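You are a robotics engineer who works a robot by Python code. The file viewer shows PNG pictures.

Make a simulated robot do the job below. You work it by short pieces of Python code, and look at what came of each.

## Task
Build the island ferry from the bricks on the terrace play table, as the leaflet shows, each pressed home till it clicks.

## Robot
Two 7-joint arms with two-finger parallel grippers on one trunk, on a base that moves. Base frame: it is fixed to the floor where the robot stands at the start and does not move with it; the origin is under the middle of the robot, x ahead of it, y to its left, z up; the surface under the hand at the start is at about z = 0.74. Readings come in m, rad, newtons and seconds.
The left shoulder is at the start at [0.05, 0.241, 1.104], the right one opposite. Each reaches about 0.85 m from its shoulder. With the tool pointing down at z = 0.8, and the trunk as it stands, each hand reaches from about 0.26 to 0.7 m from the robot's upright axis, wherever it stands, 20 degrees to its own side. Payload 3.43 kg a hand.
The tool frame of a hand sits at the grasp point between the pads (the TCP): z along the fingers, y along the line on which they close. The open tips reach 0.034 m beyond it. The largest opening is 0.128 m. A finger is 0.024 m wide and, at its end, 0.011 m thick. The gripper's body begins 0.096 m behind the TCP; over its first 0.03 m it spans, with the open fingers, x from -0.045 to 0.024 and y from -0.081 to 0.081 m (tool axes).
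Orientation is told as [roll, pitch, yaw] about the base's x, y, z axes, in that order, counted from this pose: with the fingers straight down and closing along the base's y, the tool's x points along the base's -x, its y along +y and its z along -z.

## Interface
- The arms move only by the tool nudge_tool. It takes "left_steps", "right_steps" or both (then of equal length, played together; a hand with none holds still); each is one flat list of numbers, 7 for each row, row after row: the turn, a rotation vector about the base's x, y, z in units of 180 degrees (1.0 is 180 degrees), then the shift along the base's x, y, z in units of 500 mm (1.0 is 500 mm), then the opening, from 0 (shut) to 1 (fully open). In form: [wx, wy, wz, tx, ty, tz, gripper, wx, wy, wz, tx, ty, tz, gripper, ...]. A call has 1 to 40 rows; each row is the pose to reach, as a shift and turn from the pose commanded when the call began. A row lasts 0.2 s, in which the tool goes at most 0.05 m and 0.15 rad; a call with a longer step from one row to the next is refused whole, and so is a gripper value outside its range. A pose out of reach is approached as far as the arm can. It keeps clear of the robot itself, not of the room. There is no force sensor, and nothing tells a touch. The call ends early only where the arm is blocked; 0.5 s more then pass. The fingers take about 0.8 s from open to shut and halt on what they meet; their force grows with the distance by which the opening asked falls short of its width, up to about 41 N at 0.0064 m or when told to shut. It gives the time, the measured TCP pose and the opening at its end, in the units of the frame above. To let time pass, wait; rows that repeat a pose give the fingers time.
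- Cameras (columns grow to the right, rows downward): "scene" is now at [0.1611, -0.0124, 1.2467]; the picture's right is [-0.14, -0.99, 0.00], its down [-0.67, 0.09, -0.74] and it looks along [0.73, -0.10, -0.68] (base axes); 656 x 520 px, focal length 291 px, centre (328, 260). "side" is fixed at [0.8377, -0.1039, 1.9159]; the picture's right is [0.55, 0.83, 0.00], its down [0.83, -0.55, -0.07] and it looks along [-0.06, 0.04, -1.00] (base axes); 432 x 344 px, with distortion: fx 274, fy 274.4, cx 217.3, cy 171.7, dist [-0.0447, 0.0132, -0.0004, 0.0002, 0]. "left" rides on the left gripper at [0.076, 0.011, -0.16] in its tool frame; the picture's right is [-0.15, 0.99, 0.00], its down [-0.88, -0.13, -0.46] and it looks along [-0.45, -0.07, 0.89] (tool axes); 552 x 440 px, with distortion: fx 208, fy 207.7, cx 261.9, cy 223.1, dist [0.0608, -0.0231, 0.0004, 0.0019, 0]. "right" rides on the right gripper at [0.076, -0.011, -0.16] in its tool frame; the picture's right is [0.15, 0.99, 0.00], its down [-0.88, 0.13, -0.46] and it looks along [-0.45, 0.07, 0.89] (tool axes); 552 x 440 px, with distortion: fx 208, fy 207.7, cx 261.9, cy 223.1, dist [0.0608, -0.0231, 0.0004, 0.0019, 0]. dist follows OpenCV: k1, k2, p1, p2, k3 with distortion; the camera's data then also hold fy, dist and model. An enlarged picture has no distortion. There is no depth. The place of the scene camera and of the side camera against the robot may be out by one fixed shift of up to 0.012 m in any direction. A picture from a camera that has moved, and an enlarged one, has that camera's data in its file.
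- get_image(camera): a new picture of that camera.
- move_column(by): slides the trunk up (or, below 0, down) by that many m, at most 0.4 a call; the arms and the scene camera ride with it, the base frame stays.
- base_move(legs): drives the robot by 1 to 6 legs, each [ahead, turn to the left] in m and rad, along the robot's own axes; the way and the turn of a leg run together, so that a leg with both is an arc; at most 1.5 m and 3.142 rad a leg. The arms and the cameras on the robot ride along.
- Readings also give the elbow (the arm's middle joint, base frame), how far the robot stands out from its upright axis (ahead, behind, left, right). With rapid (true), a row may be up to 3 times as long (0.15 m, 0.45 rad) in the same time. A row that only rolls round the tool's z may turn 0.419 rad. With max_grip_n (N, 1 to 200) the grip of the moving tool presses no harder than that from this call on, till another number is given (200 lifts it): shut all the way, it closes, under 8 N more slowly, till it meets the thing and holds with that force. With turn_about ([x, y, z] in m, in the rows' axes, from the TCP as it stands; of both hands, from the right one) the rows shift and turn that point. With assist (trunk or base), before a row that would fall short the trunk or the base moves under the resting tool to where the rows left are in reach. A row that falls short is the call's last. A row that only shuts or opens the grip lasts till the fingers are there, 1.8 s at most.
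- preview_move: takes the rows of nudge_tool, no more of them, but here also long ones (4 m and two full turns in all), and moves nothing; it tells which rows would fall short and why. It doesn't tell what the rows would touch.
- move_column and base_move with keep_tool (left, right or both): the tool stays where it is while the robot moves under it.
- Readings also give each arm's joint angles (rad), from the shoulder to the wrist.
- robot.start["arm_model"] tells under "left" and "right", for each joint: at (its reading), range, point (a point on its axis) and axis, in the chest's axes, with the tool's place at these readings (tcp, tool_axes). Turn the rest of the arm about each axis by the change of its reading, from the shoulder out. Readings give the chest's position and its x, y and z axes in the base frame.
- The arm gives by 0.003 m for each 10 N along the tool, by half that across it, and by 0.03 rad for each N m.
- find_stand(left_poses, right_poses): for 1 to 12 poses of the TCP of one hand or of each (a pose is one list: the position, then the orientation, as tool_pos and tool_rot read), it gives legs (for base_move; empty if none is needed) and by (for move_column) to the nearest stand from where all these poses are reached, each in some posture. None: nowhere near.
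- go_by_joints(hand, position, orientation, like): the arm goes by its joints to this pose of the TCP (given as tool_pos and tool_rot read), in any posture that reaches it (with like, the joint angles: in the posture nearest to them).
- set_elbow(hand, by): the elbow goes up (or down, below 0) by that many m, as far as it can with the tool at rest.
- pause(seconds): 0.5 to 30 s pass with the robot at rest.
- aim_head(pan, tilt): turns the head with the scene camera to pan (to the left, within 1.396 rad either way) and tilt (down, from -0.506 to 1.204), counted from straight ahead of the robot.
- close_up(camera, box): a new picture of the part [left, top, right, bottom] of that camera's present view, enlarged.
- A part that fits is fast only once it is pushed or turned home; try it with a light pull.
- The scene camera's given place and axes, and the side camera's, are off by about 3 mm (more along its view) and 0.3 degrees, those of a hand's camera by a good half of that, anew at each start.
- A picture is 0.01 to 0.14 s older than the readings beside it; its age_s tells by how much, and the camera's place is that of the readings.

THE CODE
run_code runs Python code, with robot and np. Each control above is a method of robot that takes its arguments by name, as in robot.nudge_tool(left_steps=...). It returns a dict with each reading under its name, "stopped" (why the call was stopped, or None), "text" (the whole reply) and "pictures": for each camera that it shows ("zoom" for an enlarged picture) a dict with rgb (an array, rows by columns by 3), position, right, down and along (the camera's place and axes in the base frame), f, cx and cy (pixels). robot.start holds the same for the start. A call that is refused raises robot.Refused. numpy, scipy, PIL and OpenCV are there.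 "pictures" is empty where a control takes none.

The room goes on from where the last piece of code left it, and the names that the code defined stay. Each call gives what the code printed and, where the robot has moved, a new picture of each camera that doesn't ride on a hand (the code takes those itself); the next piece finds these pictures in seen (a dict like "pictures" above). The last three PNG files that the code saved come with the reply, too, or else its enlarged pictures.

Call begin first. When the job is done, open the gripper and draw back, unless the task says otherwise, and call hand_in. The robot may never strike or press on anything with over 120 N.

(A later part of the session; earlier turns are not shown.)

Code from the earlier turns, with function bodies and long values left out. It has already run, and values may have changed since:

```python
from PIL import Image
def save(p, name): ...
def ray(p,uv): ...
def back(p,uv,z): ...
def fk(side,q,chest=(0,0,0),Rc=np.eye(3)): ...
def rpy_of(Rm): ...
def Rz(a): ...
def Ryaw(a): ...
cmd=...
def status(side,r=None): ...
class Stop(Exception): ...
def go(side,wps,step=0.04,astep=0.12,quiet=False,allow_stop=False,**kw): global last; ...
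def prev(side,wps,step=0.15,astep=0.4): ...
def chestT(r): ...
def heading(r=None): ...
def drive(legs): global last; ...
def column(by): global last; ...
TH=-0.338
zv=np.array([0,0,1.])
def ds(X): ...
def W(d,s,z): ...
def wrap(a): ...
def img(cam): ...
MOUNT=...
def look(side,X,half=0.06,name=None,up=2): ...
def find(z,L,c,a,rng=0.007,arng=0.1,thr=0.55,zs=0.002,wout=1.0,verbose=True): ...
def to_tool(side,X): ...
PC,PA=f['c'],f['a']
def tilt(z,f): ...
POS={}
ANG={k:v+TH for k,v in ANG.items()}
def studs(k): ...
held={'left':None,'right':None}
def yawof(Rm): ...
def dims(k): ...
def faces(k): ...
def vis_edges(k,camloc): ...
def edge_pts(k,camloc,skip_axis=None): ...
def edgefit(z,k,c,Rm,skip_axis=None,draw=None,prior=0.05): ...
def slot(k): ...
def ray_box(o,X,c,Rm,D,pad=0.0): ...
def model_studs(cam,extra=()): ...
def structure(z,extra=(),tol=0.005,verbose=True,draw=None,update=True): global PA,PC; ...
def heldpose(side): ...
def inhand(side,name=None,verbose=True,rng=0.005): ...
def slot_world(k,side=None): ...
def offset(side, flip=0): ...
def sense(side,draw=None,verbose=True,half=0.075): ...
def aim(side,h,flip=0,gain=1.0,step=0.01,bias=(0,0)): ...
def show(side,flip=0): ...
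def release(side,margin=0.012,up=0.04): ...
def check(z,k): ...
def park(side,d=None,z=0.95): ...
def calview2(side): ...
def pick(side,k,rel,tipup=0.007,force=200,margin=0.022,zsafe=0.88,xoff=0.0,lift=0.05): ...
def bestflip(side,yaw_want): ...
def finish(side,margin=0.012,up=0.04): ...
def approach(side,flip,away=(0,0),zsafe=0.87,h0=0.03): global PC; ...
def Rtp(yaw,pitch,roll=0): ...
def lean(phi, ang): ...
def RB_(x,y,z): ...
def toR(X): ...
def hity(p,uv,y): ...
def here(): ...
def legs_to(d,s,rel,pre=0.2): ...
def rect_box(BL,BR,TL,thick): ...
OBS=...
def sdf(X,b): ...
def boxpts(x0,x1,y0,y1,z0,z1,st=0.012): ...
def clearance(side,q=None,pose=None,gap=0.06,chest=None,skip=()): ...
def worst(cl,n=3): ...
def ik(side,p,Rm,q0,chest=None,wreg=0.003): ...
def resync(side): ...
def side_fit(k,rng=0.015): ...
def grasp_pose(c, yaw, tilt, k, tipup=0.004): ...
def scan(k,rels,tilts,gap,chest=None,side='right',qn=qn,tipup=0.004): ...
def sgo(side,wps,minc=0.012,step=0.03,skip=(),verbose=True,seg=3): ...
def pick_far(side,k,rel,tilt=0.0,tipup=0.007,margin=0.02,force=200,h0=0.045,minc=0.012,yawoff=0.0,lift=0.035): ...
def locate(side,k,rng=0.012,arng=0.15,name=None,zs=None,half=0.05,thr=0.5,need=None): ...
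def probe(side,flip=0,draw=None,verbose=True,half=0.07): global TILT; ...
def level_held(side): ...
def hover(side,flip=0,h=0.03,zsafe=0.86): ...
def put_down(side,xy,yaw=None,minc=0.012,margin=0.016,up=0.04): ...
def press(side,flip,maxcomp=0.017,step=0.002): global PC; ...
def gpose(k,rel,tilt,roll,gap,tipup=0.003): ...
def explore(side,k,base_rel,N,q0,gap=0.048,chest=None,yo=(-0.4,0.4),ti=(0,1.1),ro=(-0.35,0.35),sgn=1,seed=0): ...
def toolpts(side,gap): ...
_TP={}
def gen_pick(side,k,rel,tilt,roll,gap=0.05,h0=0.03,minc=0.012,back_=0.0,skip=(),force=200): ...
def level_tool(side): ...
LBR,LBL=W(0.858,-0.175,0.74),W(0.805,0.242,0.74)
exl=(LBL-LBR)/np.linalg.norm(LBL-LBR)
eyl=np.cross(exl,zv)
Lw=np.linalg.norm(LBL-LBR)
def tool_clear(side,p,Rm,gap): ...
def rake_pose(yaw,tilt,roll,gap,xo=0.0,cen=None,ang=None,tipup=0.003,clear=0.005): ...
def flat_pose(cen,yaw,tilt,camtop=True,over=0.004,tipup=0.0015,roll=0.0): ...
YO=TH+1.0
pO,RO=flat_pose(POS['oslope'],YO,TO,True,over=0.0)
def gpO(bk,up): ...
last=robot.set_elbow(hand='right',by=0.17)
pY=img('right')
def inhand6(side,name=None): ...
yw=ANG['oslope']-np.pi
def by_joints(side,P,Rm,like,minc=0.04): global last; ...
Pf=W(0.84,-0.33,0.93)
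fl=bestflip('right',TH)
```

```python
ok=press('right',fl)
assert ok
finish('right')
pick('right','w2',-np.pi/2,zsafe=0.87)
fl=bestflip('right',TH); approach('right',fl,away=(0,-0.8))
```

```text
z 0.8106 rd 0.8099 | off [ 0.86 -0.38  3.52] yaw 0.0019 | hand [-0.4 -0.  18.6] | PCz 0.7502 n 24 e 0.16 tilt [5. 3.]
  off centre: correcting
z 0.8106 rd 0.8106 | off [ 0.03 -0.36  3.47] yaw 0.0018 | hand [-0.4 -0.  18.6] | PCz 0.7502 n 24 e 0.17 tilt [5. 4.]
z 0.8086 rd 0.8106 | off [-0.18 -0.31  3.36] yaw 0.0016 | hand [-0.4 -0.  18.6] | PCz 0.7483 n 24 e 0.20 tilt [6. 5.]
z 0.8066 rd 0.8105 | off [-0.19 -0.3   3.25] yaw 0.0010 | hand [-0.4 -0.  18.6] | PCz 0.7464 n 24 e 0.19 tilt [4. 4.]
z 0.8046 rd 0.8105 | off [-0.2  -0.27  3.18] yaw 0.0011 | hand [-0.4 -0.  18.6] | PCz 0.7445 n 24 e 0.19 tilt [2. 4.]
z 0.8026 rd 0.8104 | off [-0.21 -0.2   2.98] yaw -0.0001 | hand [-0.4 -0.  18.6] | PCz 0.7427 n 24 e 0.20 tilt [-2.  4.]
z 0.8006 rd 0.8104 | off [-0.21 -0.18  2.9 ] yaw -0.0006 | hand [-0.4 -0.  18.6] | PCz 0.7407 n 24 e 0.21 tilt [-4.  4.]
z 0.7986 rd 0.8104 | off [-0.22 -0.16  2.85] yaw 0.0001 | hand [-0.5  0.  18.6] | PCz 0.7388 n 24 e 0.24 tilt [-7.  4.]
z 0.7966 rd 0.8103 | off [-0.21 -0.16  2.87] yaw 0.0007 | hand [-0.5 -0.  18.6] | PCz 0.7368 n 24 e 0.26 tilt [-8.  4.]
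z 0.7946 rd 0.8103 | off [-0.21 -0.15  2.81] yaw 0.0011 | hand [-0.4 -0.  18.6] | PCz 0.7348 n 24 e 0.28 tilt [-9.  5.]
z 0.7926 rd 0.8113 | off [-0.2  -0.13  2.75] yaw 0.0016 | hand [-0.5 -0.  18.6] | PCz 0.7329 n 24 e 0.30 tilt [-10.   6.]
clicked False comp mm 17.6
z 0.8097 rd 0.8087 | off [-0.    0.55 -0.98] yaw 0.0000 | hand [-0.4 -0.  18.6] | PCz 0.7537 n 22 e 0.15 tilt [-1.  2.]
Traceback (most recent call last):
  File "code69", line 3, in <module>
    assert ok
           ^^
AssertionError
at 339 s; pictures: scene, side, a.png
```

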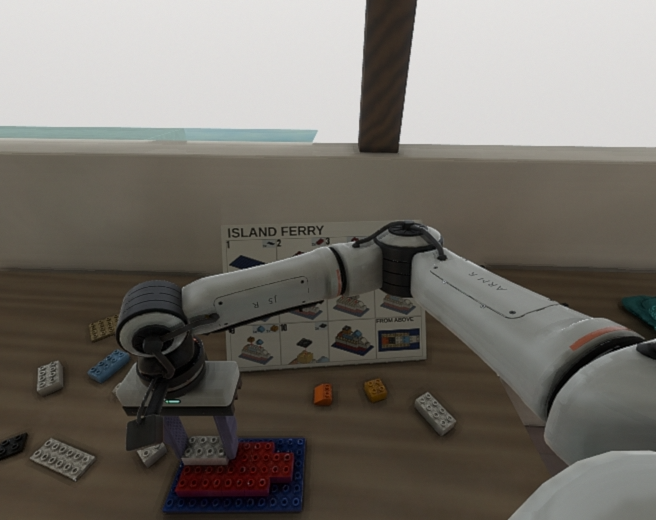

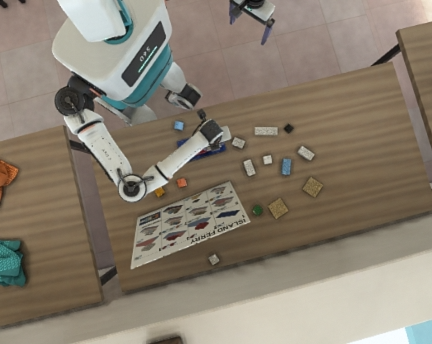

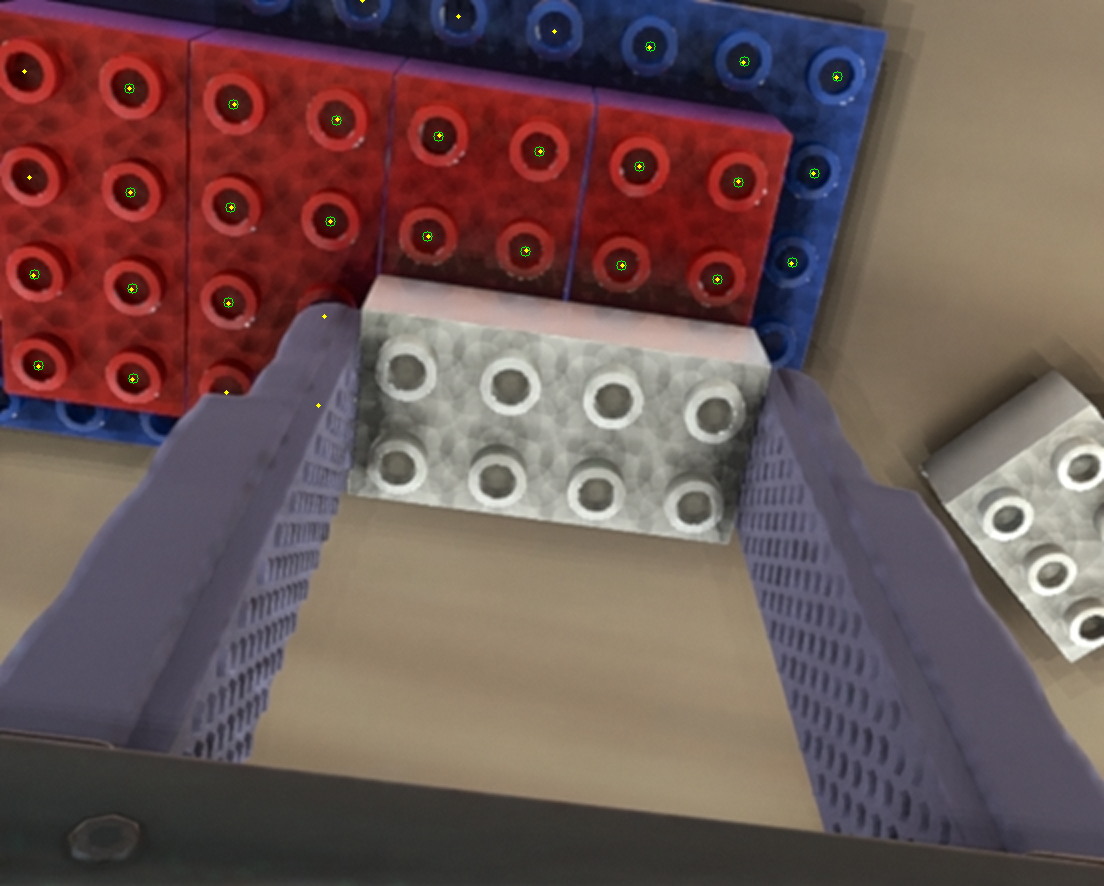

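```python
go('right',dict(p=cmd['right']['p']-[0,0,0.0042]),step=0.002,quiet=True); PC[2]-=0.0036; probe('right',fl)
finish('right')
def dither(side,r=0.0008):
    p=cmd[side]['p'].copy()
    go(side,[dict(p=p+Rz(PA)@np.array(v)*r) for v in [(1,0,0),(-1,0,0),(0,0,0),(0,1,0),(0,-1,0),(0,0,0)]],quiet=True)
def press(side,flip,maxcomp=0.017,step=0.002):
    global PC
    z0=PC[2]; d,da=offset(side,flip); clicked=False; tries=0; dith=0
    go(side,dict(p=cmd[side]['p']-[0,0,max(0.001,d[2]-0.0032)]),step=0.0015,quiet=True); d,da,ring=probe(side,flip)
    while True:
        comp=z0-PC[2]; hgt=d[2]
        if hgt<0.0009: clicked=True; break
        if (np.abs(d[:2]).max()>0.0006 or abs(da)>0.012) and comp<0.004 and tries<6:
            tries+=1; print('  off centre: correcting'); 
            aim(side,hgt+max(0,comp-0.0003),flip,0.7); PC[2]+=max(0,comp-0.0003); d,da,ring=probe(side,flip); continue
        if np.abs(d[:2]).max()>0.0008 and comp>=0.004: print('rides on the studs'); break
        if comp>maxcomp: break
        if (dith==0 and comp>0.0025 and np.abs(d[:2]).max()>0.00018) or (dith<2 and comp>maxcomp*0.72):
            dith=1 if comp<=maxcomp*0.72 else 2; print('  wiggle'); dither(side); d,da,ring=probe(side,flip); continue
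        go(side,dict(p=cmd[side]['p']-[0,0,step]),quiet=True); PC[2]-=step*0.8
        d,da,ring=probe(side,flip,draw='a.png')
    if clicked:
        go(side,dict(p=cmd[side]['p']-[0,0,0.001]),quiet=True); PC[2]-=0.001
    up=z0-PC[2]-(0.0005 if clicked else 0.0036)
    go(side,dict(p=cmd[side]['p']+[0,0,up]),step=0.005,quiet=True); PC[2]+=up; d,da,_=probe(side,flip)
    if not clicked:
        clicked=d[2]<0.0009
        if not clicked: go(side,dict(p=cmd[side]['p']+[0,0,0.003]),quiet=True); PC[2]+=0.003; d,da,_=probe(side,flip)
    print('clicked',clicked,'comp mm',round(comp*1000,1))
    return clicked
pick('right','w2',-np.pi/2,zsafe=0.87)
fl=bestflip('right',TH); approach('right',fl,away=(0,-0.8))
```

```text
z 0.8055 rd 0.8069 | off [-0.    0.54 -0.95] yaw 0.0000 | hand [-0.4 -0.  18.6] | PCz 0.7495 n 22 e 0.13 tilt [1. 1.]
  struct shift mm [-0.31  0.41  1.66] da 0.0001 n 33 / 33 / 47 e 0.17
check w1 [ 0.1  -0.04 -0.13] yaw -0.0004 n 8
right t 344.8 pos [ 0.6374 -0.3962  0.827 ] rpy [-0.001 -0.003 -1.329] err mm [-1.  -2.7 -1.5] mrad [-3.  0. -1.] gap 0.0854 q [ 1.3   1.82 -1.47  2.36 -1.64  1.41 -0.86] stop None
  found [ 0.6385 -0.3921  0.764 ] ds [ 0.7324 -0.1582] a 0.243 n 8 / 8 rms px 0.06 minsc 0.79
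  found [ 0.6386 -0.3927  0.7634] ds [ 0.7327 -0.1588] a 0.2426 n 8 / 8 rms px 0.1 minsc 0.79
  found [ 0.6378 -0.394   0.7623] ds [ 0.7324 -0.1602] a 0.2421 n 8 / 8 rms px 0.08 minsc 0.77
  found [ 0.6384 -0.3943  0.7619] ds [ 0.733  -0.1603] a 0.2421 n 8 / 8 rms px 0.1 minsc 0.78
  in hand mm [-0.26  0.23 17.43] ring [-0.71  0.32 18.87] a 1.5714 1.5707 n 8 tilt(tool x,y) [ 0.006 -0.002] fit 0.22 0.77
gap 0.0622
right t 351.4 pos [ 0.6367 -0.3921  0.8338] rpy [ 0.001 -0.003 -1.329] err mm [-1.2  1.6  3.2] mrad [-3. -2. -0.] gap 0.0622 q [ 1.31  1.82 -1.47  2.37 -1.64  1.42 -0.86] stop None
  in hand mm [-0.67 -0.04 17.91] ring [-0.87  0.03 18.93] a 1.5714 1.5691 n 8 tilt(tool x,y) [-0.001 -0.003] fit 0.39 0.65
right t 354.5 pos [ 0.643  -0.0042  0.8383] rpy [-0.003  0.003 -0.292] err mm [0.5 1.8 1.7] mrad [-2.  4. -2.] gap 0.0622 q [ 1.42  0.4  -1.46  1.8  -1.7   1.65 -1.06] stop None
z 0.8366 rd 0.8383 | off [-1.57 -0.49 30.5 ] yaw -0.0038 | hand [-0.9 -0.  18.9] | PCz 0.7488 n 24 e 0.19 tilt [-2.  5.]
z 0.8331 rd 0.8347 | off [ 1.08 -0.2  26.84] yaw 0.0037 | hand [-1.   0.  19.1] | PCz 0.7488 n 24 e 0.20 tilt [-2.  5.]
z 0.8323 rd 0.8335 | off [ 1.09 -1.12 25.56] yaw 0.0043 | hand [-1.   0.  19.2] | PCz 0.7491 n 24 e 0.23 tilt [-2.  7.]
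z 0.8157 rd 0.8175 | off [ 0.05 -0.3   9.12] yaw -0.0036 | hand [-1.  -0.  19.1] | PCz 0.7491 n 25 e 0.22 tilt [-2.  6.]
z 0.8134 rd 0.8146 | off [ 0.21 -0.35  6.87] yaw -0.0036 | hand [-1.   0.  19.2] | PCz 0.7490 n 24 e 0.23 tilt [-2.  6.]
at 357 s; pictures: scene, side, c.png, a.png
```

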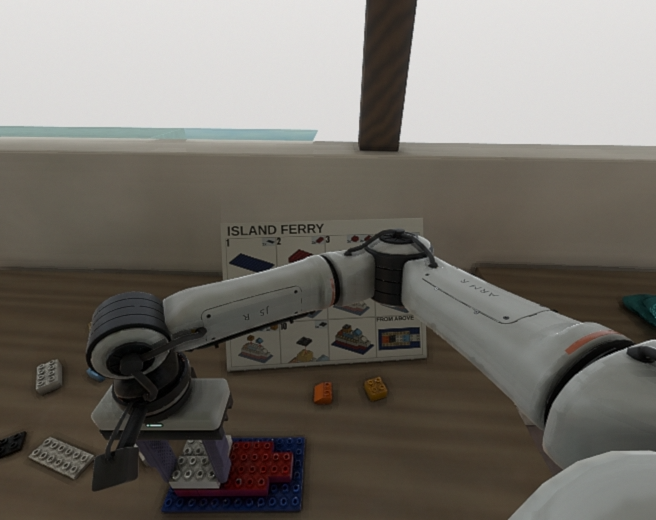

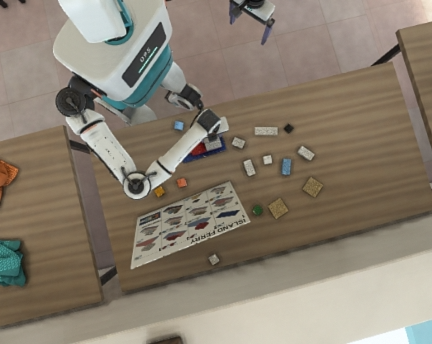

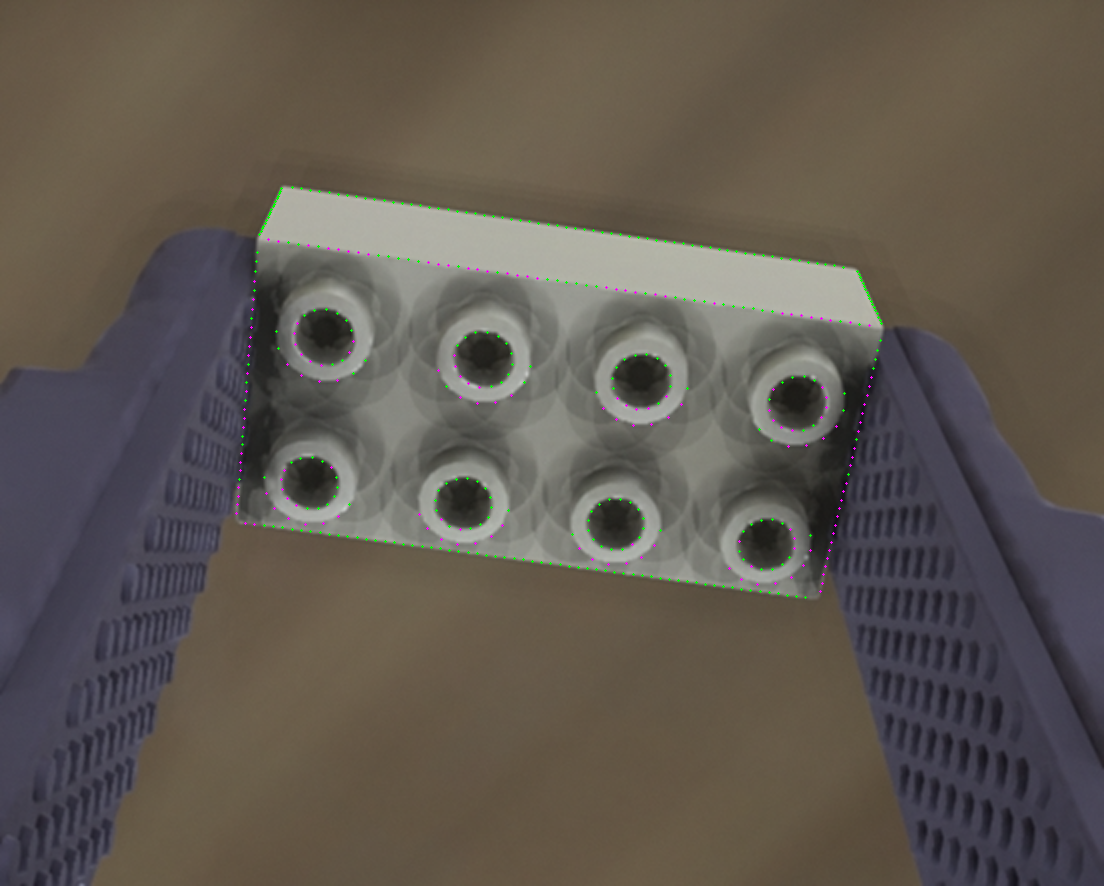

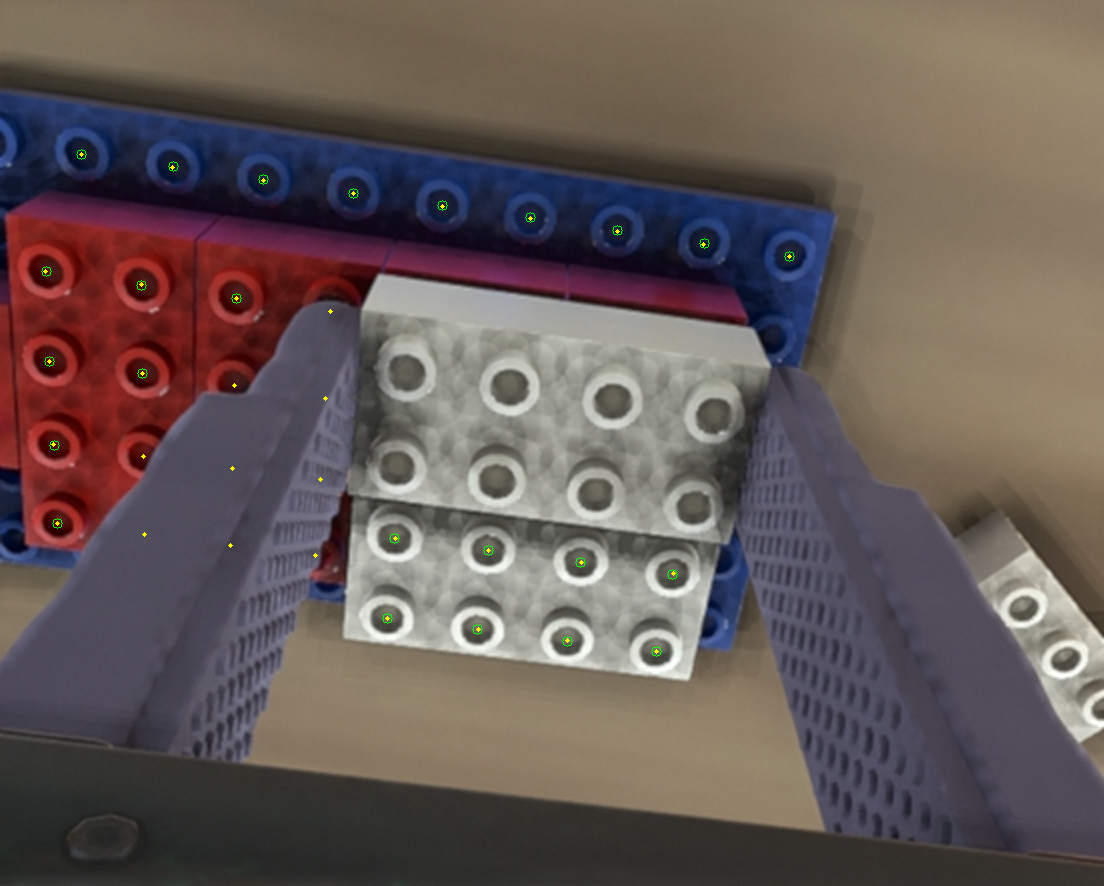

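```python
DB={}
def dbias(k): return DB.get(k,0.0009 if k[0]=='w' else 0.0004)
def probe(side,flip=0,draw=None,verbose=True,half=0.07):
    h=held[side]; k=h['k']; cw,Rw=heldpose(side); aw=np.arctan2(Rw[1,0],Rw[0,0]); n=len(studs(k))
    z=look(side,cw,half); u=cw-z['position']; u/=np.linalg.norm(u); b=u*dbias(k)
    c0=cw+b if h.get('db') else cw; h['db']=True
    f=find(z,studs(k),c0,aw,0.004,0.06,zs=(0.0001 if n<=2 else 0.0004 if n<=4 else 0.001),verbose=False,thr=0.45)
    if f is None: save(z,'fail.png'); raise Stop('held part not seen')
    da_=wrap(f['a']-aw)*(0.5 if n>4 else 0.15); Re=Rz(da_)@Rw; ce=f['c']-b
    c=cmd[side]; h['c']=to_tool(side,ce)[0]; h['Rt']=c['R'].T@Re; h['a']=wrap(np.arctan2(Re[1,0],Re[0,0])-yawof(c['R']))
    s=structure(z,[(ce,Re,dims(k))],draw=draw,verbose=False,tol=0.006); global TILT; TILT=tilt(z,s)[:2]
    d,da=offset(side,flip); ring=Rz(PA).T@(ce-slot_world(k)[0])
    if verbose: print('z %.4f rd %.4f'%(c['p'][2],last[side+'_tool_pos'][2]),'| off',(d*1000).round(2),'yaw %.4f'%da,'| hand',(h['c']*1000).round(1),'| PCz %.4f n %d e %.2f'%(PC[2],s['n'],s['e']),'tilt',(TILT*1000).round(0))
    return d,da,ring
probe('right',fl); aim('right',0.0062,fl,0.6,bias=(0,-0.0002)); probe('right',fl)
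ok=press('right',fl)
assert ok
finish('right')
```

```text
z 0.8134 rd 0.8146 | off [ 0.27 -0.71  7.71] yaw -0.0034 | hand [-0.6 -0.1 18.3] | PCz 0.7490 n 24 e 0.23 tilt [-2.  6.]
z 0.8119 rd 0.8138 | off [-0.5  -0.72  5.46] yaw -0.0034 | hand [-0.6 -0.1 18.2] | PCz 0.7498 n 25 e 0.27 tilt [-0.  7.]
z 0.8096 rd 0.8114 | off [ 0.55 -0.79  4.45] yaw -0.0001 | hand [-0.6 -0.1 18.2] | PCz 0.7486 n 24 e 0.21 tilt [-1.  5.]
  off centre: correcting
z 0.8106 rd 0.8107 | off [ 0.07 -0.08  4.04] yaw 0.0017 | hand [-0.6 -0.1 18.2] | PCz 0.7499 n 25 e 0.23 tilt [0. 7.]
z 0.8086 rd 0.8105 | off [ 0.04 -0.04  3.69] yaw 0.0012 | hand [-0.6 -0.1 18.2] | PCz 0.7483 n 25 e 0.25 tilt [-1.  7.]
z 0.8066 rd 0.8103 | off [0.05 0.01 3.26] yaw 0.0010 | hand [-0.6 -0.1 18.2] | PCz 0.7467 n 25 e 0.22 tilt [-3.  5.]
z 0.8046 rd 0.8102 | off [0.04 0.01 3.16] yaw 0.0011 | hand [-0.6 -0.1 18.2] | PCz 0.7448 n 25 e 0.22 tilt [-3.  6.]
z 0.8026 rd 0.8100 | off [0.04 0.03 2.96] yaw 0.0012 | hand [-0.6 -0.1 18.2] | PCz 0.7430 n 25 e 0.23 tilt [-4.  5.]
z 0.8006 rd 0.8099 | off [0.03 0.02 2.87] yaw 0.0013 | hand [-0.6 -0.1 18.2] | PCz 0.7411 n 25 e 0.22 tilt [-4.  5.]
z 0.7986 rd 0.8074 | off [0.03 0.01 0.15] yaw 0.0017 | hand [-0.6 -0.1 18.1] | PCz 0.7419 n 24 e 0.24 tilt [-3.  6.]
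z 0.8060 rd 0.8074 | off [0.03 0.03 0.12] yaw 0.0015 | hand [-0.6 -0.1 18.2] | PCz 0.7493 n 24 e 0.24 tilt [-4.  6.]
clicked True comp mm 8.0
  struct shift mm [ 0.67 -0.16  1.41] da 0.0001 n 28 / 28 / 45 e 0.21
check w2 [0.07 0.01 0.16] yaw 0.0002 n 8
at 364 s; pictures: scene, side, a.png
```

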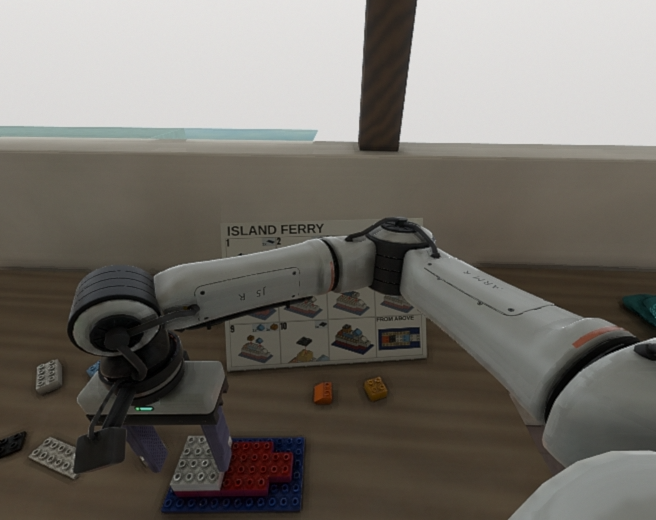

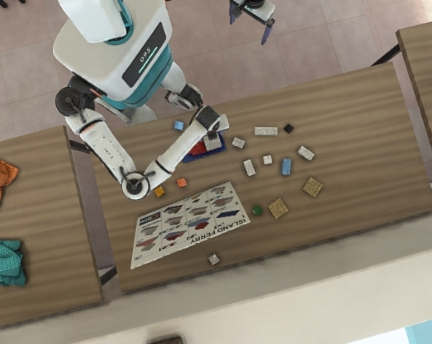

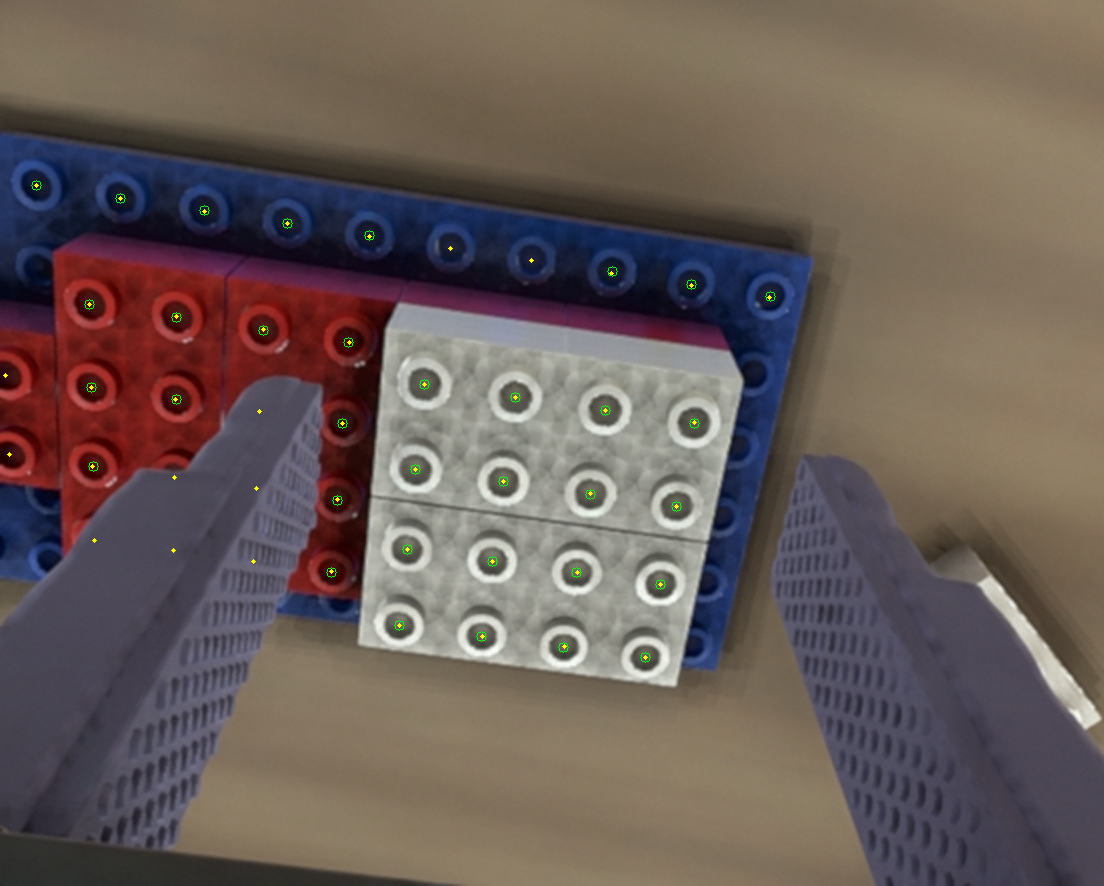

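```python
def lf(X): return np.c_[(X-LBR)@exl,(X-LBR)@eyl,X[:,2]]
G=back(pY,np.array([(358,410),(208,175),(195,125)])/2,0.743); print(lf(G))
for off,pp in ((0.085,[(358,405),(150,185),(0,25)]),(lf(G)[1,0],[(208,170),(65,0)])):
    d=ray(pY,np.array(pp)/2); o=pY['position']; t=(off-(o-LBR)@exl)/(d@exl); print(lf(o+d*t[:,None]))
del OBS['ribs']
for i,off in enumerate((0.087,Lw-0.087)):
    for j in range(6):
        z0=0.74+j*0.044; back_=0.181-(0.181-0.152)*j/6; front=0.15*j/6
        OBS['rib%d%d'%(i,j)]=(LBR+exl*off+eyl*(back_+front)/2+[0,0,z0-0.74+0.022],np.c_[exl,eyl,-zv],np.array([0.004,(back_-front)/2,0.022]))
OBS['green']=(POS['green']*[1,1,0]+[0,0,0.752],np.eye(3),np.array([0.022,0.022,0.012]))
print(ds(POS['w22']),ds(POS['green']))
out=[]
for top in (True,False):
  for yw in np.arange(-1.4,-0.75,0.1):
    for t in np.arange(0.6,1.25,0.1):
        p,Rm=flat_pose(POS['w22'],TH+yw,t,top,over=0.003,tipup=0.003); cl=worst(tool_clear('left',p,Rm,0.055),3)
        out.append((cl[0][1],top,round(float(yw),2),round(float(t),2),cl,ds(p-0.236*Rm[:,2]).round(3)))
out.sort(key=lambda o:-o[0])
for o in out[:14]: print(o)
```

```text
[[0.0848 0.1793 0.743 ]
 [0.3409 0.1799 0.743 ]
 [0.4237 0.1928 0.743 ]]
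[[0.085  0.1802 0.7464]
 [0.085  0.148  0.8576]
 [0.085  0.1371 0.8915]]
[[0.3409 0.1814 0.7462]
 [0.3409 0.1484 0.8396]]
[1.1042 0.0967 0.7635] [0.9497 0.3195 0.7635]
(0.009, True, -1.0, 0.6, [('rib13/body', 0.009), ('wall/body', 0.01), ('rib14/wrist', 0.016)], array([1.029, 0.214, 0.973]))
(0.009, False, -1.0, 0.6, [('rib13/body', 0.009), ('wall/body', 0.01), ('rib14/wrist', 0.016)], array([1.029, 0.214, 0.973]))
(0.006, True, -1.3, 1.2, [('wall/body', 0.006), ('rib11/body', 0.007), ('rib10/body', 0.007)], array([1.039, 0.333, 0.852]))
(0.004, True, -1.3, 1.1, [('wall/body', 0.004), ('rib11/body', 0.007), ('rib10/body', 0.008)], array([1.042, 0.321, 0.876]))
(0.003, True, -0.9, 0.6, [('rib14/wrist', 0.003), ('rib15/wrist', 0.005), ('rib13/wrist', 0.008)], array([1.017, 0.206, 0.973]))
(0.003, False, -0.9, 0.6, [('rib14/wrist', 0.003), ('rib15/wrist', 0.005), ('rib13/wrist', 0.008)], array([1.017, 0.206, 0.973]))
(0.002, True, -1.3, 1.0, [('wall/body', 0.002), ('rib11/body', 0.007), ('rib12/body', 0.012)], array([1.046, 0.307, 0.899]))
(0.002, True, -1.1, 0.6, [('wall/body', 0.002), ('rib13/body', 0.003), ('rib12/body', 0.016)], array([1.041, 0.221, 0.973]))
(0.002, False, -1.3, 1.0, [('wall/body', 0.002), ('rib11/body', 0.007), ('rib12/body', 0.012)], array([1.046, 0.307, 0.899]))
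(0.002, False, -1.1, 0.6, [('wall/body', 0.002), ('rib13/body', 0.003), ('rib12/body', 0.016)], array([1.041, 0.221, 0.973]))
(0.001, True, -1.2, 0.8, [('rib12/body', 0.001), ('wall/body', 0.004), ('rib11/body', 0.008)], array([1.038, 0.267, 0.94 ]))
(0.001, False, -1.2, 0.8, [('rib12/body', 0.001), ('wall/body', 0.004), ('rib11/body', 0.008)], array([1.038, 0.267, 0.94 ]))
(-0.0, True, -1.2, 0.7, [('wall/body', -0.0), ('rib12/body', 0.007), ('rib13/body', 0.012)], array([1.045, 0.248, 0.958]))
(-0.0, True, -1.1, 0.7, [('rib13/body', -0.0), ('rib12/body', 0.0), ('wall/body', 0.008)], array([1.031, 0.241, 0.958]))
at 364 s; pictures: none, as the robot has not moved
```

```python
for k_ in [k for k in OBS if k.startswith('rib')]: del OBS[k_]
for i,off in enumerate((0.085,0.339)):
    for j in range(10):
        z0=j*0.021; back_=0.183-0.30*z0; front=0.56*z0
        OBS['rib%d%d'%(i,j)]=(LBR+exl*off+eyl*(back_+front)/2+[0,0,z0+0.0105],np.c_[exl,eyl,-zv],np.array([0.004,(back_-front)/2,0.0105]))
out=[]
for top in (True,):
  for yw in np.arange(-1.35,-0.75,0.05):
    for t in np.arange(0.6,1.25,0.1):
      for ov in (-0.004,0.003):
        p,Rm=flat_pose(POS['w22'],TH+yw,t,top,over=ov,tipup=0.004); cl=worst(tool_clear('left',p,Rm,0.055),3)
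        out.append((cl[0][1],ov,round(float(yw),2),round(float(t),2),cl,ds(p-0.236*Rm[:,2]).round(3)))
out.sort(key=lambda o:-o[0])
for o in out[:20]: print(o)
```

```text
(0.013, -0.004, -1.0, 0.6, [('wall/body', 0.013), ('leaflet/wrist', 0.016), ('rib16/body', 0.022)], array([1.025, 0.22 , 0.974]))
(0.013, 0.003, -0.95, 0.6, [('leaflet/wrist', 0.013), ('wall/body', 0.014), ('rib17/body', 0.03)], array([1.023, 0.211, 0.974]))
(0.012, 0.003, -1.05, 0.7, [('wall/body', 0.012), ('rib16/body', 0.013), ('rib15/body', 0.017)], array([1.023, 0.237, 0.959]))
(0.012, 0.003, -0.95, 0.7, [('leaflet/wrist', 0.012), ('rib16/body', 0.012), ('rib17/body', 0.015)], array([1.01 , 0.229, 0.959]))
(0.011, -0.004, -1.1, 0.7, [('wall/body', 0.011), ('rib15/body', 0.015), ('rib16/body', 0.017)], array([1.027, 0.247, 0.959]))
(0.011, 0.003, -1.1, 0.8, [('rib14/body', 0.011), ('rib15/body', 0.011), ('wall/body', 0.013)], array([1.021, 0.26 , 0.941]))
(0.011, -0.004, -1.05, 0.7, [('rib16/body', 0.011), ('rib15/body', 0.012), ('wall/body', 0.016)], array([1.02 , 0.243, 0.959]))
(0.011, -0.004, -0.95, 0.6, [('leaflet/wrist', 0.011), ('wall/body', 0.018), ('rib17/body', 0.023)], array([1.019, 0.216, 0.974]))
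(0.01, 0.003, -1.0, 0.6, [('wall/body', 0.01), ('leaflet/wrist', 0.019), ('rib16/body', 0.028)], array([1.029, 0.214, 0.974]))
(0.01, 0.003, -1.0, 0.7, [('rib16/body', 0.01), ('rib17/body', 0.016), ('wall/body', 0.016)], array([1.017, 0.233, 0.959]))
(0.009, 0.003, -1.15, 0.8, [('wall/body', 0.009), ('rib14/body', 0.012), ('rib15/body', 0.017)], array([1.03 , 0.264, 0.941]))
(0.009, -0.004, -1.05, 0.6, [('wall/body', 0.009), ('rib16/body', 0.022), ('leaflet/wrist', 0.022)], array([1.031, 0.224, 0.974]))
(0.008, -0.004, -1.3, 1.2, [('wall/body', 0.008), ('rib11/body', 0.011), ('rib12/body', 0.012)], array([1.037, 0.339, 0.853]))
(0.008, 0.003, -1.2, 0.9, [('rib13/body', 0.008), ('wall/body', 0.008), ('rib14/body', 0.012)], array([1.031, 0.285, 0.921]))
(0.008, -0.004, -1.15, 0.8, [('rib14/body', 0.008), ('wall/body', 0.012), ('rib15/body', 0.014)], array([1.027, 0.27 , 0.941]))
(0.008, 0.003, -1.1, 0.7, [('wall/body', 0.008), ('rib16/body', 0.019), ('rib15/body', 0.019)], array([1.031, 0.241, 0.959]))
(0.008, 0.003, -0.9, 0.6, [('leaflet/wrist', 0.008), ('wall/body', 0.017), ('wall/finger', 0.032)], array([1.017, 0.206, 0.974]))
(0.007, -0.004, -1.25, 1.0, [('rib12/body', 0.007), ('wall/body', 0.009), ('rib13/body', 0.012)], array([1.033, 0.311, 0.9  ]))
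(0.007, 0.003, -1.25, 1.0, [('wall/body', 0.007), ('rib12/body', 0.008), ('rib13/body', 0.012)], array([1.035, 0.304, 0.9  ]))
(0.007, -0.004, -1.2, 0.8, [('wall/body', 0.007), ('rib14/body', 0.013), ('rib13/body', 0.014)], array([1.035, 0.274, 0.941]))
at 364 s; pictures: none, as the robot has not moved
```

```python
pm,Rm_=MOUNT['right']; pt=dict(position=pm,right=Rm_[:,0],down=Rm_[:,1],along=Rm_[:,2],f=208.,fy=207.7,cx=261.9,cy=223.1,dist=pY['dist'])
d=ray(pt,np.array([(186,500),(866,580),(86,578),(955,670)])/2); print(pm+d*((0.024-pm[0])/d[:,0])[:,None])
out=[]
for yw in np.arange(-1.35,-0.85,0.05):
    for t in (1.0,1.1,1.15,1.2):
      for ov in (-0.013,-0.009):
        p,Rm=flat_pose(POS['w22'],TH+yw,t,True,over=ov,tipup=0.006); cl=worst(tool_clear('left',p,Rm,0.046),3)
        out.append((cl[0][1],ov,round(float(yw),2),round(float(t),2),cl,ds(p-0.236*Rm[:,2]).round(3)))
out.sort(key=lambda o:-o[0])
for o in out[:10]: print(o)
p,Rm=flat_pose(POS['w22'],TH-1.2,1.15,True,over=-0.012,tipup=0.006)
p2=p-0.1*np.array([np.cos(TH-1.2),np.sin(TH-1.2),0])
r=robot.find_stand(left_poses=[list(map(float,p))+list(map(float,rpy_of(Rm))),list(map(float,p2))+list(map(float,rpy_of(Rm)))]); print(r['text'],here(),last['chest position'])
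def after(legs):
    d,s,h=here()
    for a,b in legs: d+=a*np.cos(h+b/2); s+=a*np.sin(h+b/2); h+=b
    return round(d,3),round(s,3),round(h,3)
if r['legs'] is not None: print(after(r['legs']))
```

```text
[[ 0.024  -0.0621 -0.0989]
 [ 0.024   0.0612 -0.099 ]
 [ 0.024  -0.0624 -0.1169]
 [ 0.024   0.0613 -0.117 ]]
(0.011, -0.013, -1.3, 1.2, [('wall/body', 0.011), ('rib12/body', 0.015), ('table/body', 0.017)], array([1.034, 0.348, 0.855]))
(0.01, -0.013, -1.3, 1.15, [('wall/body', 0.01), ('rib12/body', 0.015), ('rib13/body', 0.018)], array([1.036, 0.343, 0.867]))
(0.01, -0.009, -1.3, 1.2, [('wall/body', 0.01), ('rib12/body', 0.014), ('rib11/body', 0.015)], array([1.035, 0.344, 0.855]))
(0.009, -0.009, -1.3, 1.15, [('wall/body', 0.009), ('rib12/body', 0.013), ('rib11/body', 0.016)], array([1.037, 0.339, 0.867]))
(0.009, -0.013, -1.25, 1.2, [('rib12/body', 0.009), ('rib13/body', 0.012), ('rib11/body', 0.014)], array([1.022, 0.344, 0.855]))
(0.008, -0.013, -1.3, 1.1, [('wall/body', 0.008), ('rib12/body', 0.015), ('rib13/body', 0.018)], array([1.038, 0.336, 0.879]))
(0.008, -0.013, -1.25, 1.0, [('rib12/body', 0.008), ('wall/body', 0.012), ('rib13/body', 0.012)], array([1.03 , 0.319, 0.902]))
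(0.008, -0.013, -1.25, 1.1, [('rib12/body', 0.008), ('rib13/body', 0.012), ('wall/body', 0.015)], array([1.026, 0.333, 0.879]))
(0.007, -0.009, -1.3, 1.1, [('wall/body', 0.007), ('rib12/body', 0.013), ('rib11/body', 0.017)], array([1.039, 0.333, 0.879]))
(0.007, -0.013, -1.25, 1.15, [('rib12/body', 0.007), ('rib13/body', 0.012), ('rib11/body', 0.014)], array([1.024, 0.339, 0.867]))
legs: [[0.0, 0.983], [0.2704, 0.0], [0.0, -2.553]]
by: -0.2 (np.float64(0.26628663972973066), np.float64(-0.03232824618578315), np.float64(0.7389526275847333)) [0.2405, -0.1188, 1.095]
(np.float64(0.226), np.float64(0.235), np.float64(-0.831))
at 364 s; pictures: scene, side
```

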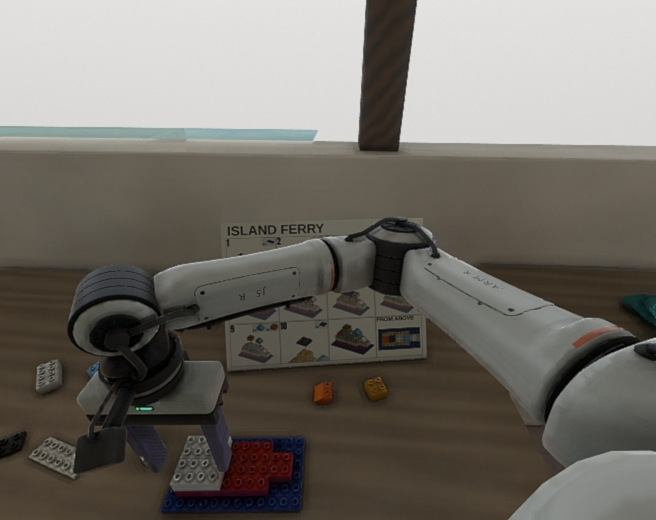

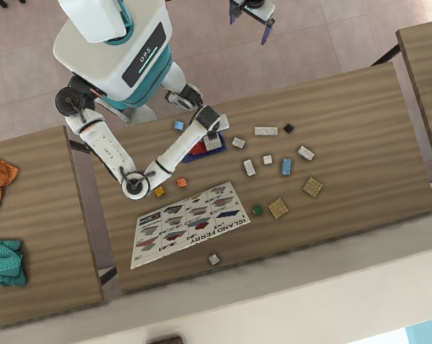

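```python
def toolpts(side,gap):
    sg=-1 if side=='right' else 1; h=gap/2; key=(side,round(gap,3))
    if key in _TP: return _TP[key]
    F=np.vstack([boxpts(-.012,.012,h,h+.011,0,.034),boxpts(-.012,.012,-h-.011,-h,0,.034),boxpts(-.013,.013,h,h+.021,-.096,0),boxpts(-.013,.013,-h-.021,-h,-.096,0)])
    Bd=np.vstack([boxpts(-.025,.025,-max(.065,h+.021),max(.065,h+.021),-.122,-.094),boxpts(-.026,.026,-.066,.066,-.165,-.122),boxpts(-.056,-.024,-.024,.024,-.175,-.11)])
    Cm=boxpts(.04,.105,sg*.011-.025,sg*.011+.025,-.20,-.14)
    _TP[key]=(F,Bd,Cm); return _TP[key]
_TP={}
out=[]
for yw in np.arange(-1.3,-0.85,0.05):
    for t in (0.9,1.0,1.1,1.15):
      for ov in (-0.006,):
        p,Rm=flat_pose(POS['w22'],TH+yw,t,True,over=ov,tipup=0.005); cl=worst(tool_clear('left',p,Rm,0.05),3)
        out.append((cl[0][1],ov,round(float(yw),2),round(float(t),2),cl,ds(p-0.236*Rm[:,2]).round(3)))
out.sort(key=lambda o:-o[0])
for o in out[:8]: print(o)
p,Rm=flat_pose(POS['w22'],TH-1.22,1.1,True,over=-0.006,tipup=0.005); xw=np.array([np.cos(TH-1.22),np.sin(TH-1.22),0])
for (d_,s_,h_) in [(0.26,0.30,-0.75),(0.25,0.33,-0.9),(0.26,0.25,-0.75)]:
  for zc_ in (1.10,1.02,0.95):
    chs=(W(d_,s_,zc_),Rz(TH+h_)); o=[]
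    for bk in (0,0.08,0.15):
        q,e=ik('left',p-xw*bk+[0,0,bk*0.25],Rm,np.array([0.9,1.25,-1.55,0.8,0.3,0.75,-1.9]),chs); o.append((round(float(e),3),q.round(1).tolist(),worst({k:v for k,v in clearance('left',q,gap=0.05,chest=chs).items() if 'fore' in k or 'upper' in k},1)))
    print(d_,s_,h_,zc_,o[0],o[1][0],o[2][0])
```

```text
(0.022, -0.006, -1.3, 1.15, [('wall/body', 0.022), ('rib11/body', 0.024), ('table/body', 0.024)], array([1.038, 0.336, 0.866]))
(0.021, -0.006, -1.3, 1.1, [('wall/body', 0.021), ('rib11/body', 0.024), ('rib12/body', 0.027)], array([1.04 , 0.33 , 0.878]))
(0.021, -0.006, -1.25, 0.9, [('wall/body', 0.021), ('rib12/body', 0.025), ('rib13/body', 0.027)], array([1.038, 0.297, 0.922]))
(0.021, -0.006, -1.25, 1.0, [('rib12/body', 0.021), ('wall/body', 0.024), ('rib11/body', 0.026)], array([1.033, 0.312, 0.901]))
(0.021, -0.006, -1.2, 0.9, [('rib12/body', 0.021), ('rib13/body', 0.021), ('wall/body', 0.026)], array([1.028, 0.293, 0.922]))
(0.018, -0.006, -1.3, 1.0, [('wall/body', 0.018), ('rib12/body', 0.027), ('rib11/body', 0.03)], array([1.043, 0.316, 0.901]))
(0.018, -0.006, -1.25, 1.1, [('rib11/body', 0.018), ('rib12/body', 0.021), ('wall/body', 0.027)], array([1.028, 0.326, 0.878]))
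(0.016, -0.006, -1.3, 0.9, [('wall/body', 0.016), ('rib12/body', 0.03), ('rib13/body', 0.033)], array([1.048, 0.3  , 0.922]))
0.26 0.3 -0.75 1.1 (0.002, [1.2, 0.6, -1.8, 0.2, 0.1, 0.8, -1.7], [('leaflet/fore', 0.034)]) 0.0 0.0
0.26 0.3 -0.75 1.02 (0.0, [1.4, 0.8, -1.9, 0.7, -0.0, 0.6, -1.5], [('leaflet/fore', 0.055)]) 0.0 0.0
0.26 0.3 -0.75 0.95 (0.0, [1.6, 0.9, -2.0, 0.8, -0.2, 0.6, -1.3], [('leaflet/fore', 0.061)]) 0.0 0.0
0.25 0.33 -0.9 1.1 (0.0, [1.1, 0.8, -1.7, 0.4, 0.1, 0.7, -1.7], [('leaflet/fore', 0.044)]) 0.0 0.0
0.25 0.33 -0.9 1.02 (0.0, [1.4, 1.0, -1.8, 0.8, -0.1, 0.6, -1.5], [('leaflet/fore', 0.058)]) 0.0 0.0
0.25 0.33 -0.9 0.95 (0.0, [1.6, 1.1, -1.9, 0.9, -0.2, 0.6, -1.3], [('leaflet/fore', 0.063)]) 0.0 0.0
0.26 0.25 -0.75 1.1 (0.0, [1.2, 0.8, -1.7, 0.4, 0.1, 0.8, -1.8], [('leaflet/fore', 0.037)]) 0.0 0.0
0.26 0.25 -0.75 1.02 (0.0, [1.4, 1.0, -1.8, 0.8, -0.1, 0.7, -1.6], [('leaflet/fore', 0.052)]) 0.0 0.0
0.26 0.25 -0.75 0.95 (0.0, [1.6, 1.0, -1.9, 0.9, -0.2, 0.7, -1.4], [('leaflet/fore', 0.058)]) 0.0 0.0
at 364 s; pictures: none, as the robot has not moved
```

```python
c=cmd['right']; go('right',[dict(p=[c['p'][0],c['p'][1],0.93]),dict(p=RB_(0.36,-0.24,1.0),R=Ryaw(heading()-1.0))],step=0.04)
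go('left',dict(p=RB_(0.33,0.30,1.0),R=Ryaw(heading()+1.2)))
drive([[-0.2,0]]); print(here())
column(1.02-last['chest position'][2])
status('left');status('right')
lg=legs_to(0.245,0.28,-0.85,0.2); print(lg)
drive(lg); print(here())
drive([[0.15,0]]); print(here())
last=robot.aim_head(pan=0.7,tilt=0.5)
```

```text
right t 366.3 pos [ 0.664  -0.2     1.0005] rpy [ 0.     0.003 -0.598] err mm [-1.6 -0.7  0.5] mrad [2. 2. 1.] gap 0.0753 q [ 1.76  1.01 -1.3   2.11 -1.26  1.87 -0.99] stop None
left t 367.3 pos [0.4307 0.2869 0.9999] rpy [ 0.001 -0.003  1.602] err mm [ 1.4 -0.5 -0.1] mrad [3. 1. 1.] gap 0.1281 q [ 1.5   1.2  -1.01  2.19 -1.29  1.99 -0.9 ] stop None
base None [0.0656, -0.1914, 0.401] [0.0644, -0.1919, 1.1065] ds [ 0.1244 -0.1597  1.1065] hd 0.3993 out [0.426, 0.28, 0.593, 0.559]
(np.float64(0.12439044813220602), np.float64(-0.1596871516856286), np.float64(0.7373373821101397))
col None [0.0642, -0.1937, 1.0202] [-0.192, 0.21]
left t 370.8 pos [0.2529 0.2116 0.913 ] rpy [-0.001 -0.001  1.602] err mm [ 0.6  0.7 -1.8] mrad [ 1. -1.  3.] gap 0.1281 q [ 1.5   1.2  -1.01  2.19 -1.28  1.99 -0.9 ] stop None
right t 370.8 pos [ 0.4874 -0.2746  0.914 ] rpy [-0.003  0.003 -0.601] err mm [-0.4  1.6 -0.8] mrad [-1.  4. -0.] gap 0.0753 q [ 1.75  1.01 -1.31  2.11 -1.26  1.87 -0.98] stop None
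[[0, np.float64(-2.2882020554441636)], [np.float64(-0.5918252620125943), 0], [0, np.float64(0.7008646733340238)]]
base None [0.2257, 0.3777, -1.137] [0.2251, 0.3765, 1.0207] ds [0.0875 0.4298 1.0207] hd -1.1382 out [0.426, 0.28, 0.593, 0.559]
(np.float64(0.08751604128577313), np.float64(0.429840903727957), np.float64(-0.8002348974076199))
base None [0.2881, 0.2407, -1.137] [0.29, 0.2383, 1.0203] ds [0.1946 0.321  1.0203] hd -1.1369 out [0.428, 0.28, 0.593, 0.559]
(np.float64(0.19457123004697532), np.float64(0.320981193277748), np.float64(-0.7989358962602395))
at 385 s; pictures: scene, side
```

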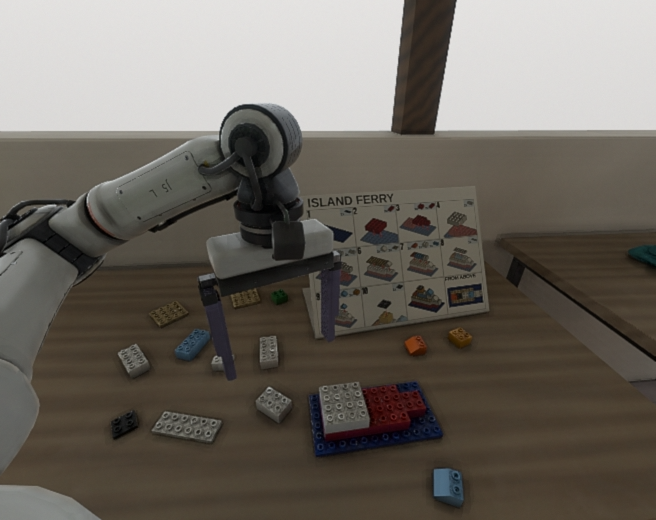

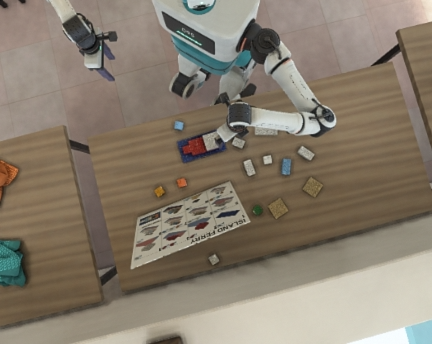

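```python
y0=yawof(cmd['right']['R']); dy=-((y0-(TH+np.pi/2+0.3))%(2*np.pi)); print(dy)
go('right',dict(p=W(0.38,-0.02,0.90),rv=[0,0,dy]),astep=0.145)
wp=dict(p=W(0.40,0.0,0.87),R=lean(TH+np.pi/2,0.6)@Ryaw(TH+np.pi/2+0.3))
r=prev('right',wp)
if 'every row' in r['text']:
    go('right',wp); B2=img('right'); Image.fromarray(B2['rgb']).resize((1104,880),Image.LANCZOS).save('b.png')
```

```text
-2.6133610197967947
right t 388.7 pos [ 0.3504 -0.1441  0.8988] rpy [-0.003  0.005  1.531] err mm [-1.5  0.8 -1.2] mrad [-5. -3. -2.] gap 0.0753 q [ 1.92  0.59 -1.59  1.98 -1.24  1.62  1.87] stop None
every row is in reach
right t 390.2 pos [ 0.3762 -0.132   0.8696] rpy [-0.202 -0.565  1.589] err mm [-1.2  0.6 -0.4] mrad [-5. -2. -4.] gap 0.0753 q [ 1.62  0.68 -1.5   1.73 -0.94  1.5   1.54] stop None
at 390 s; pictures: scene, side, b.png
```

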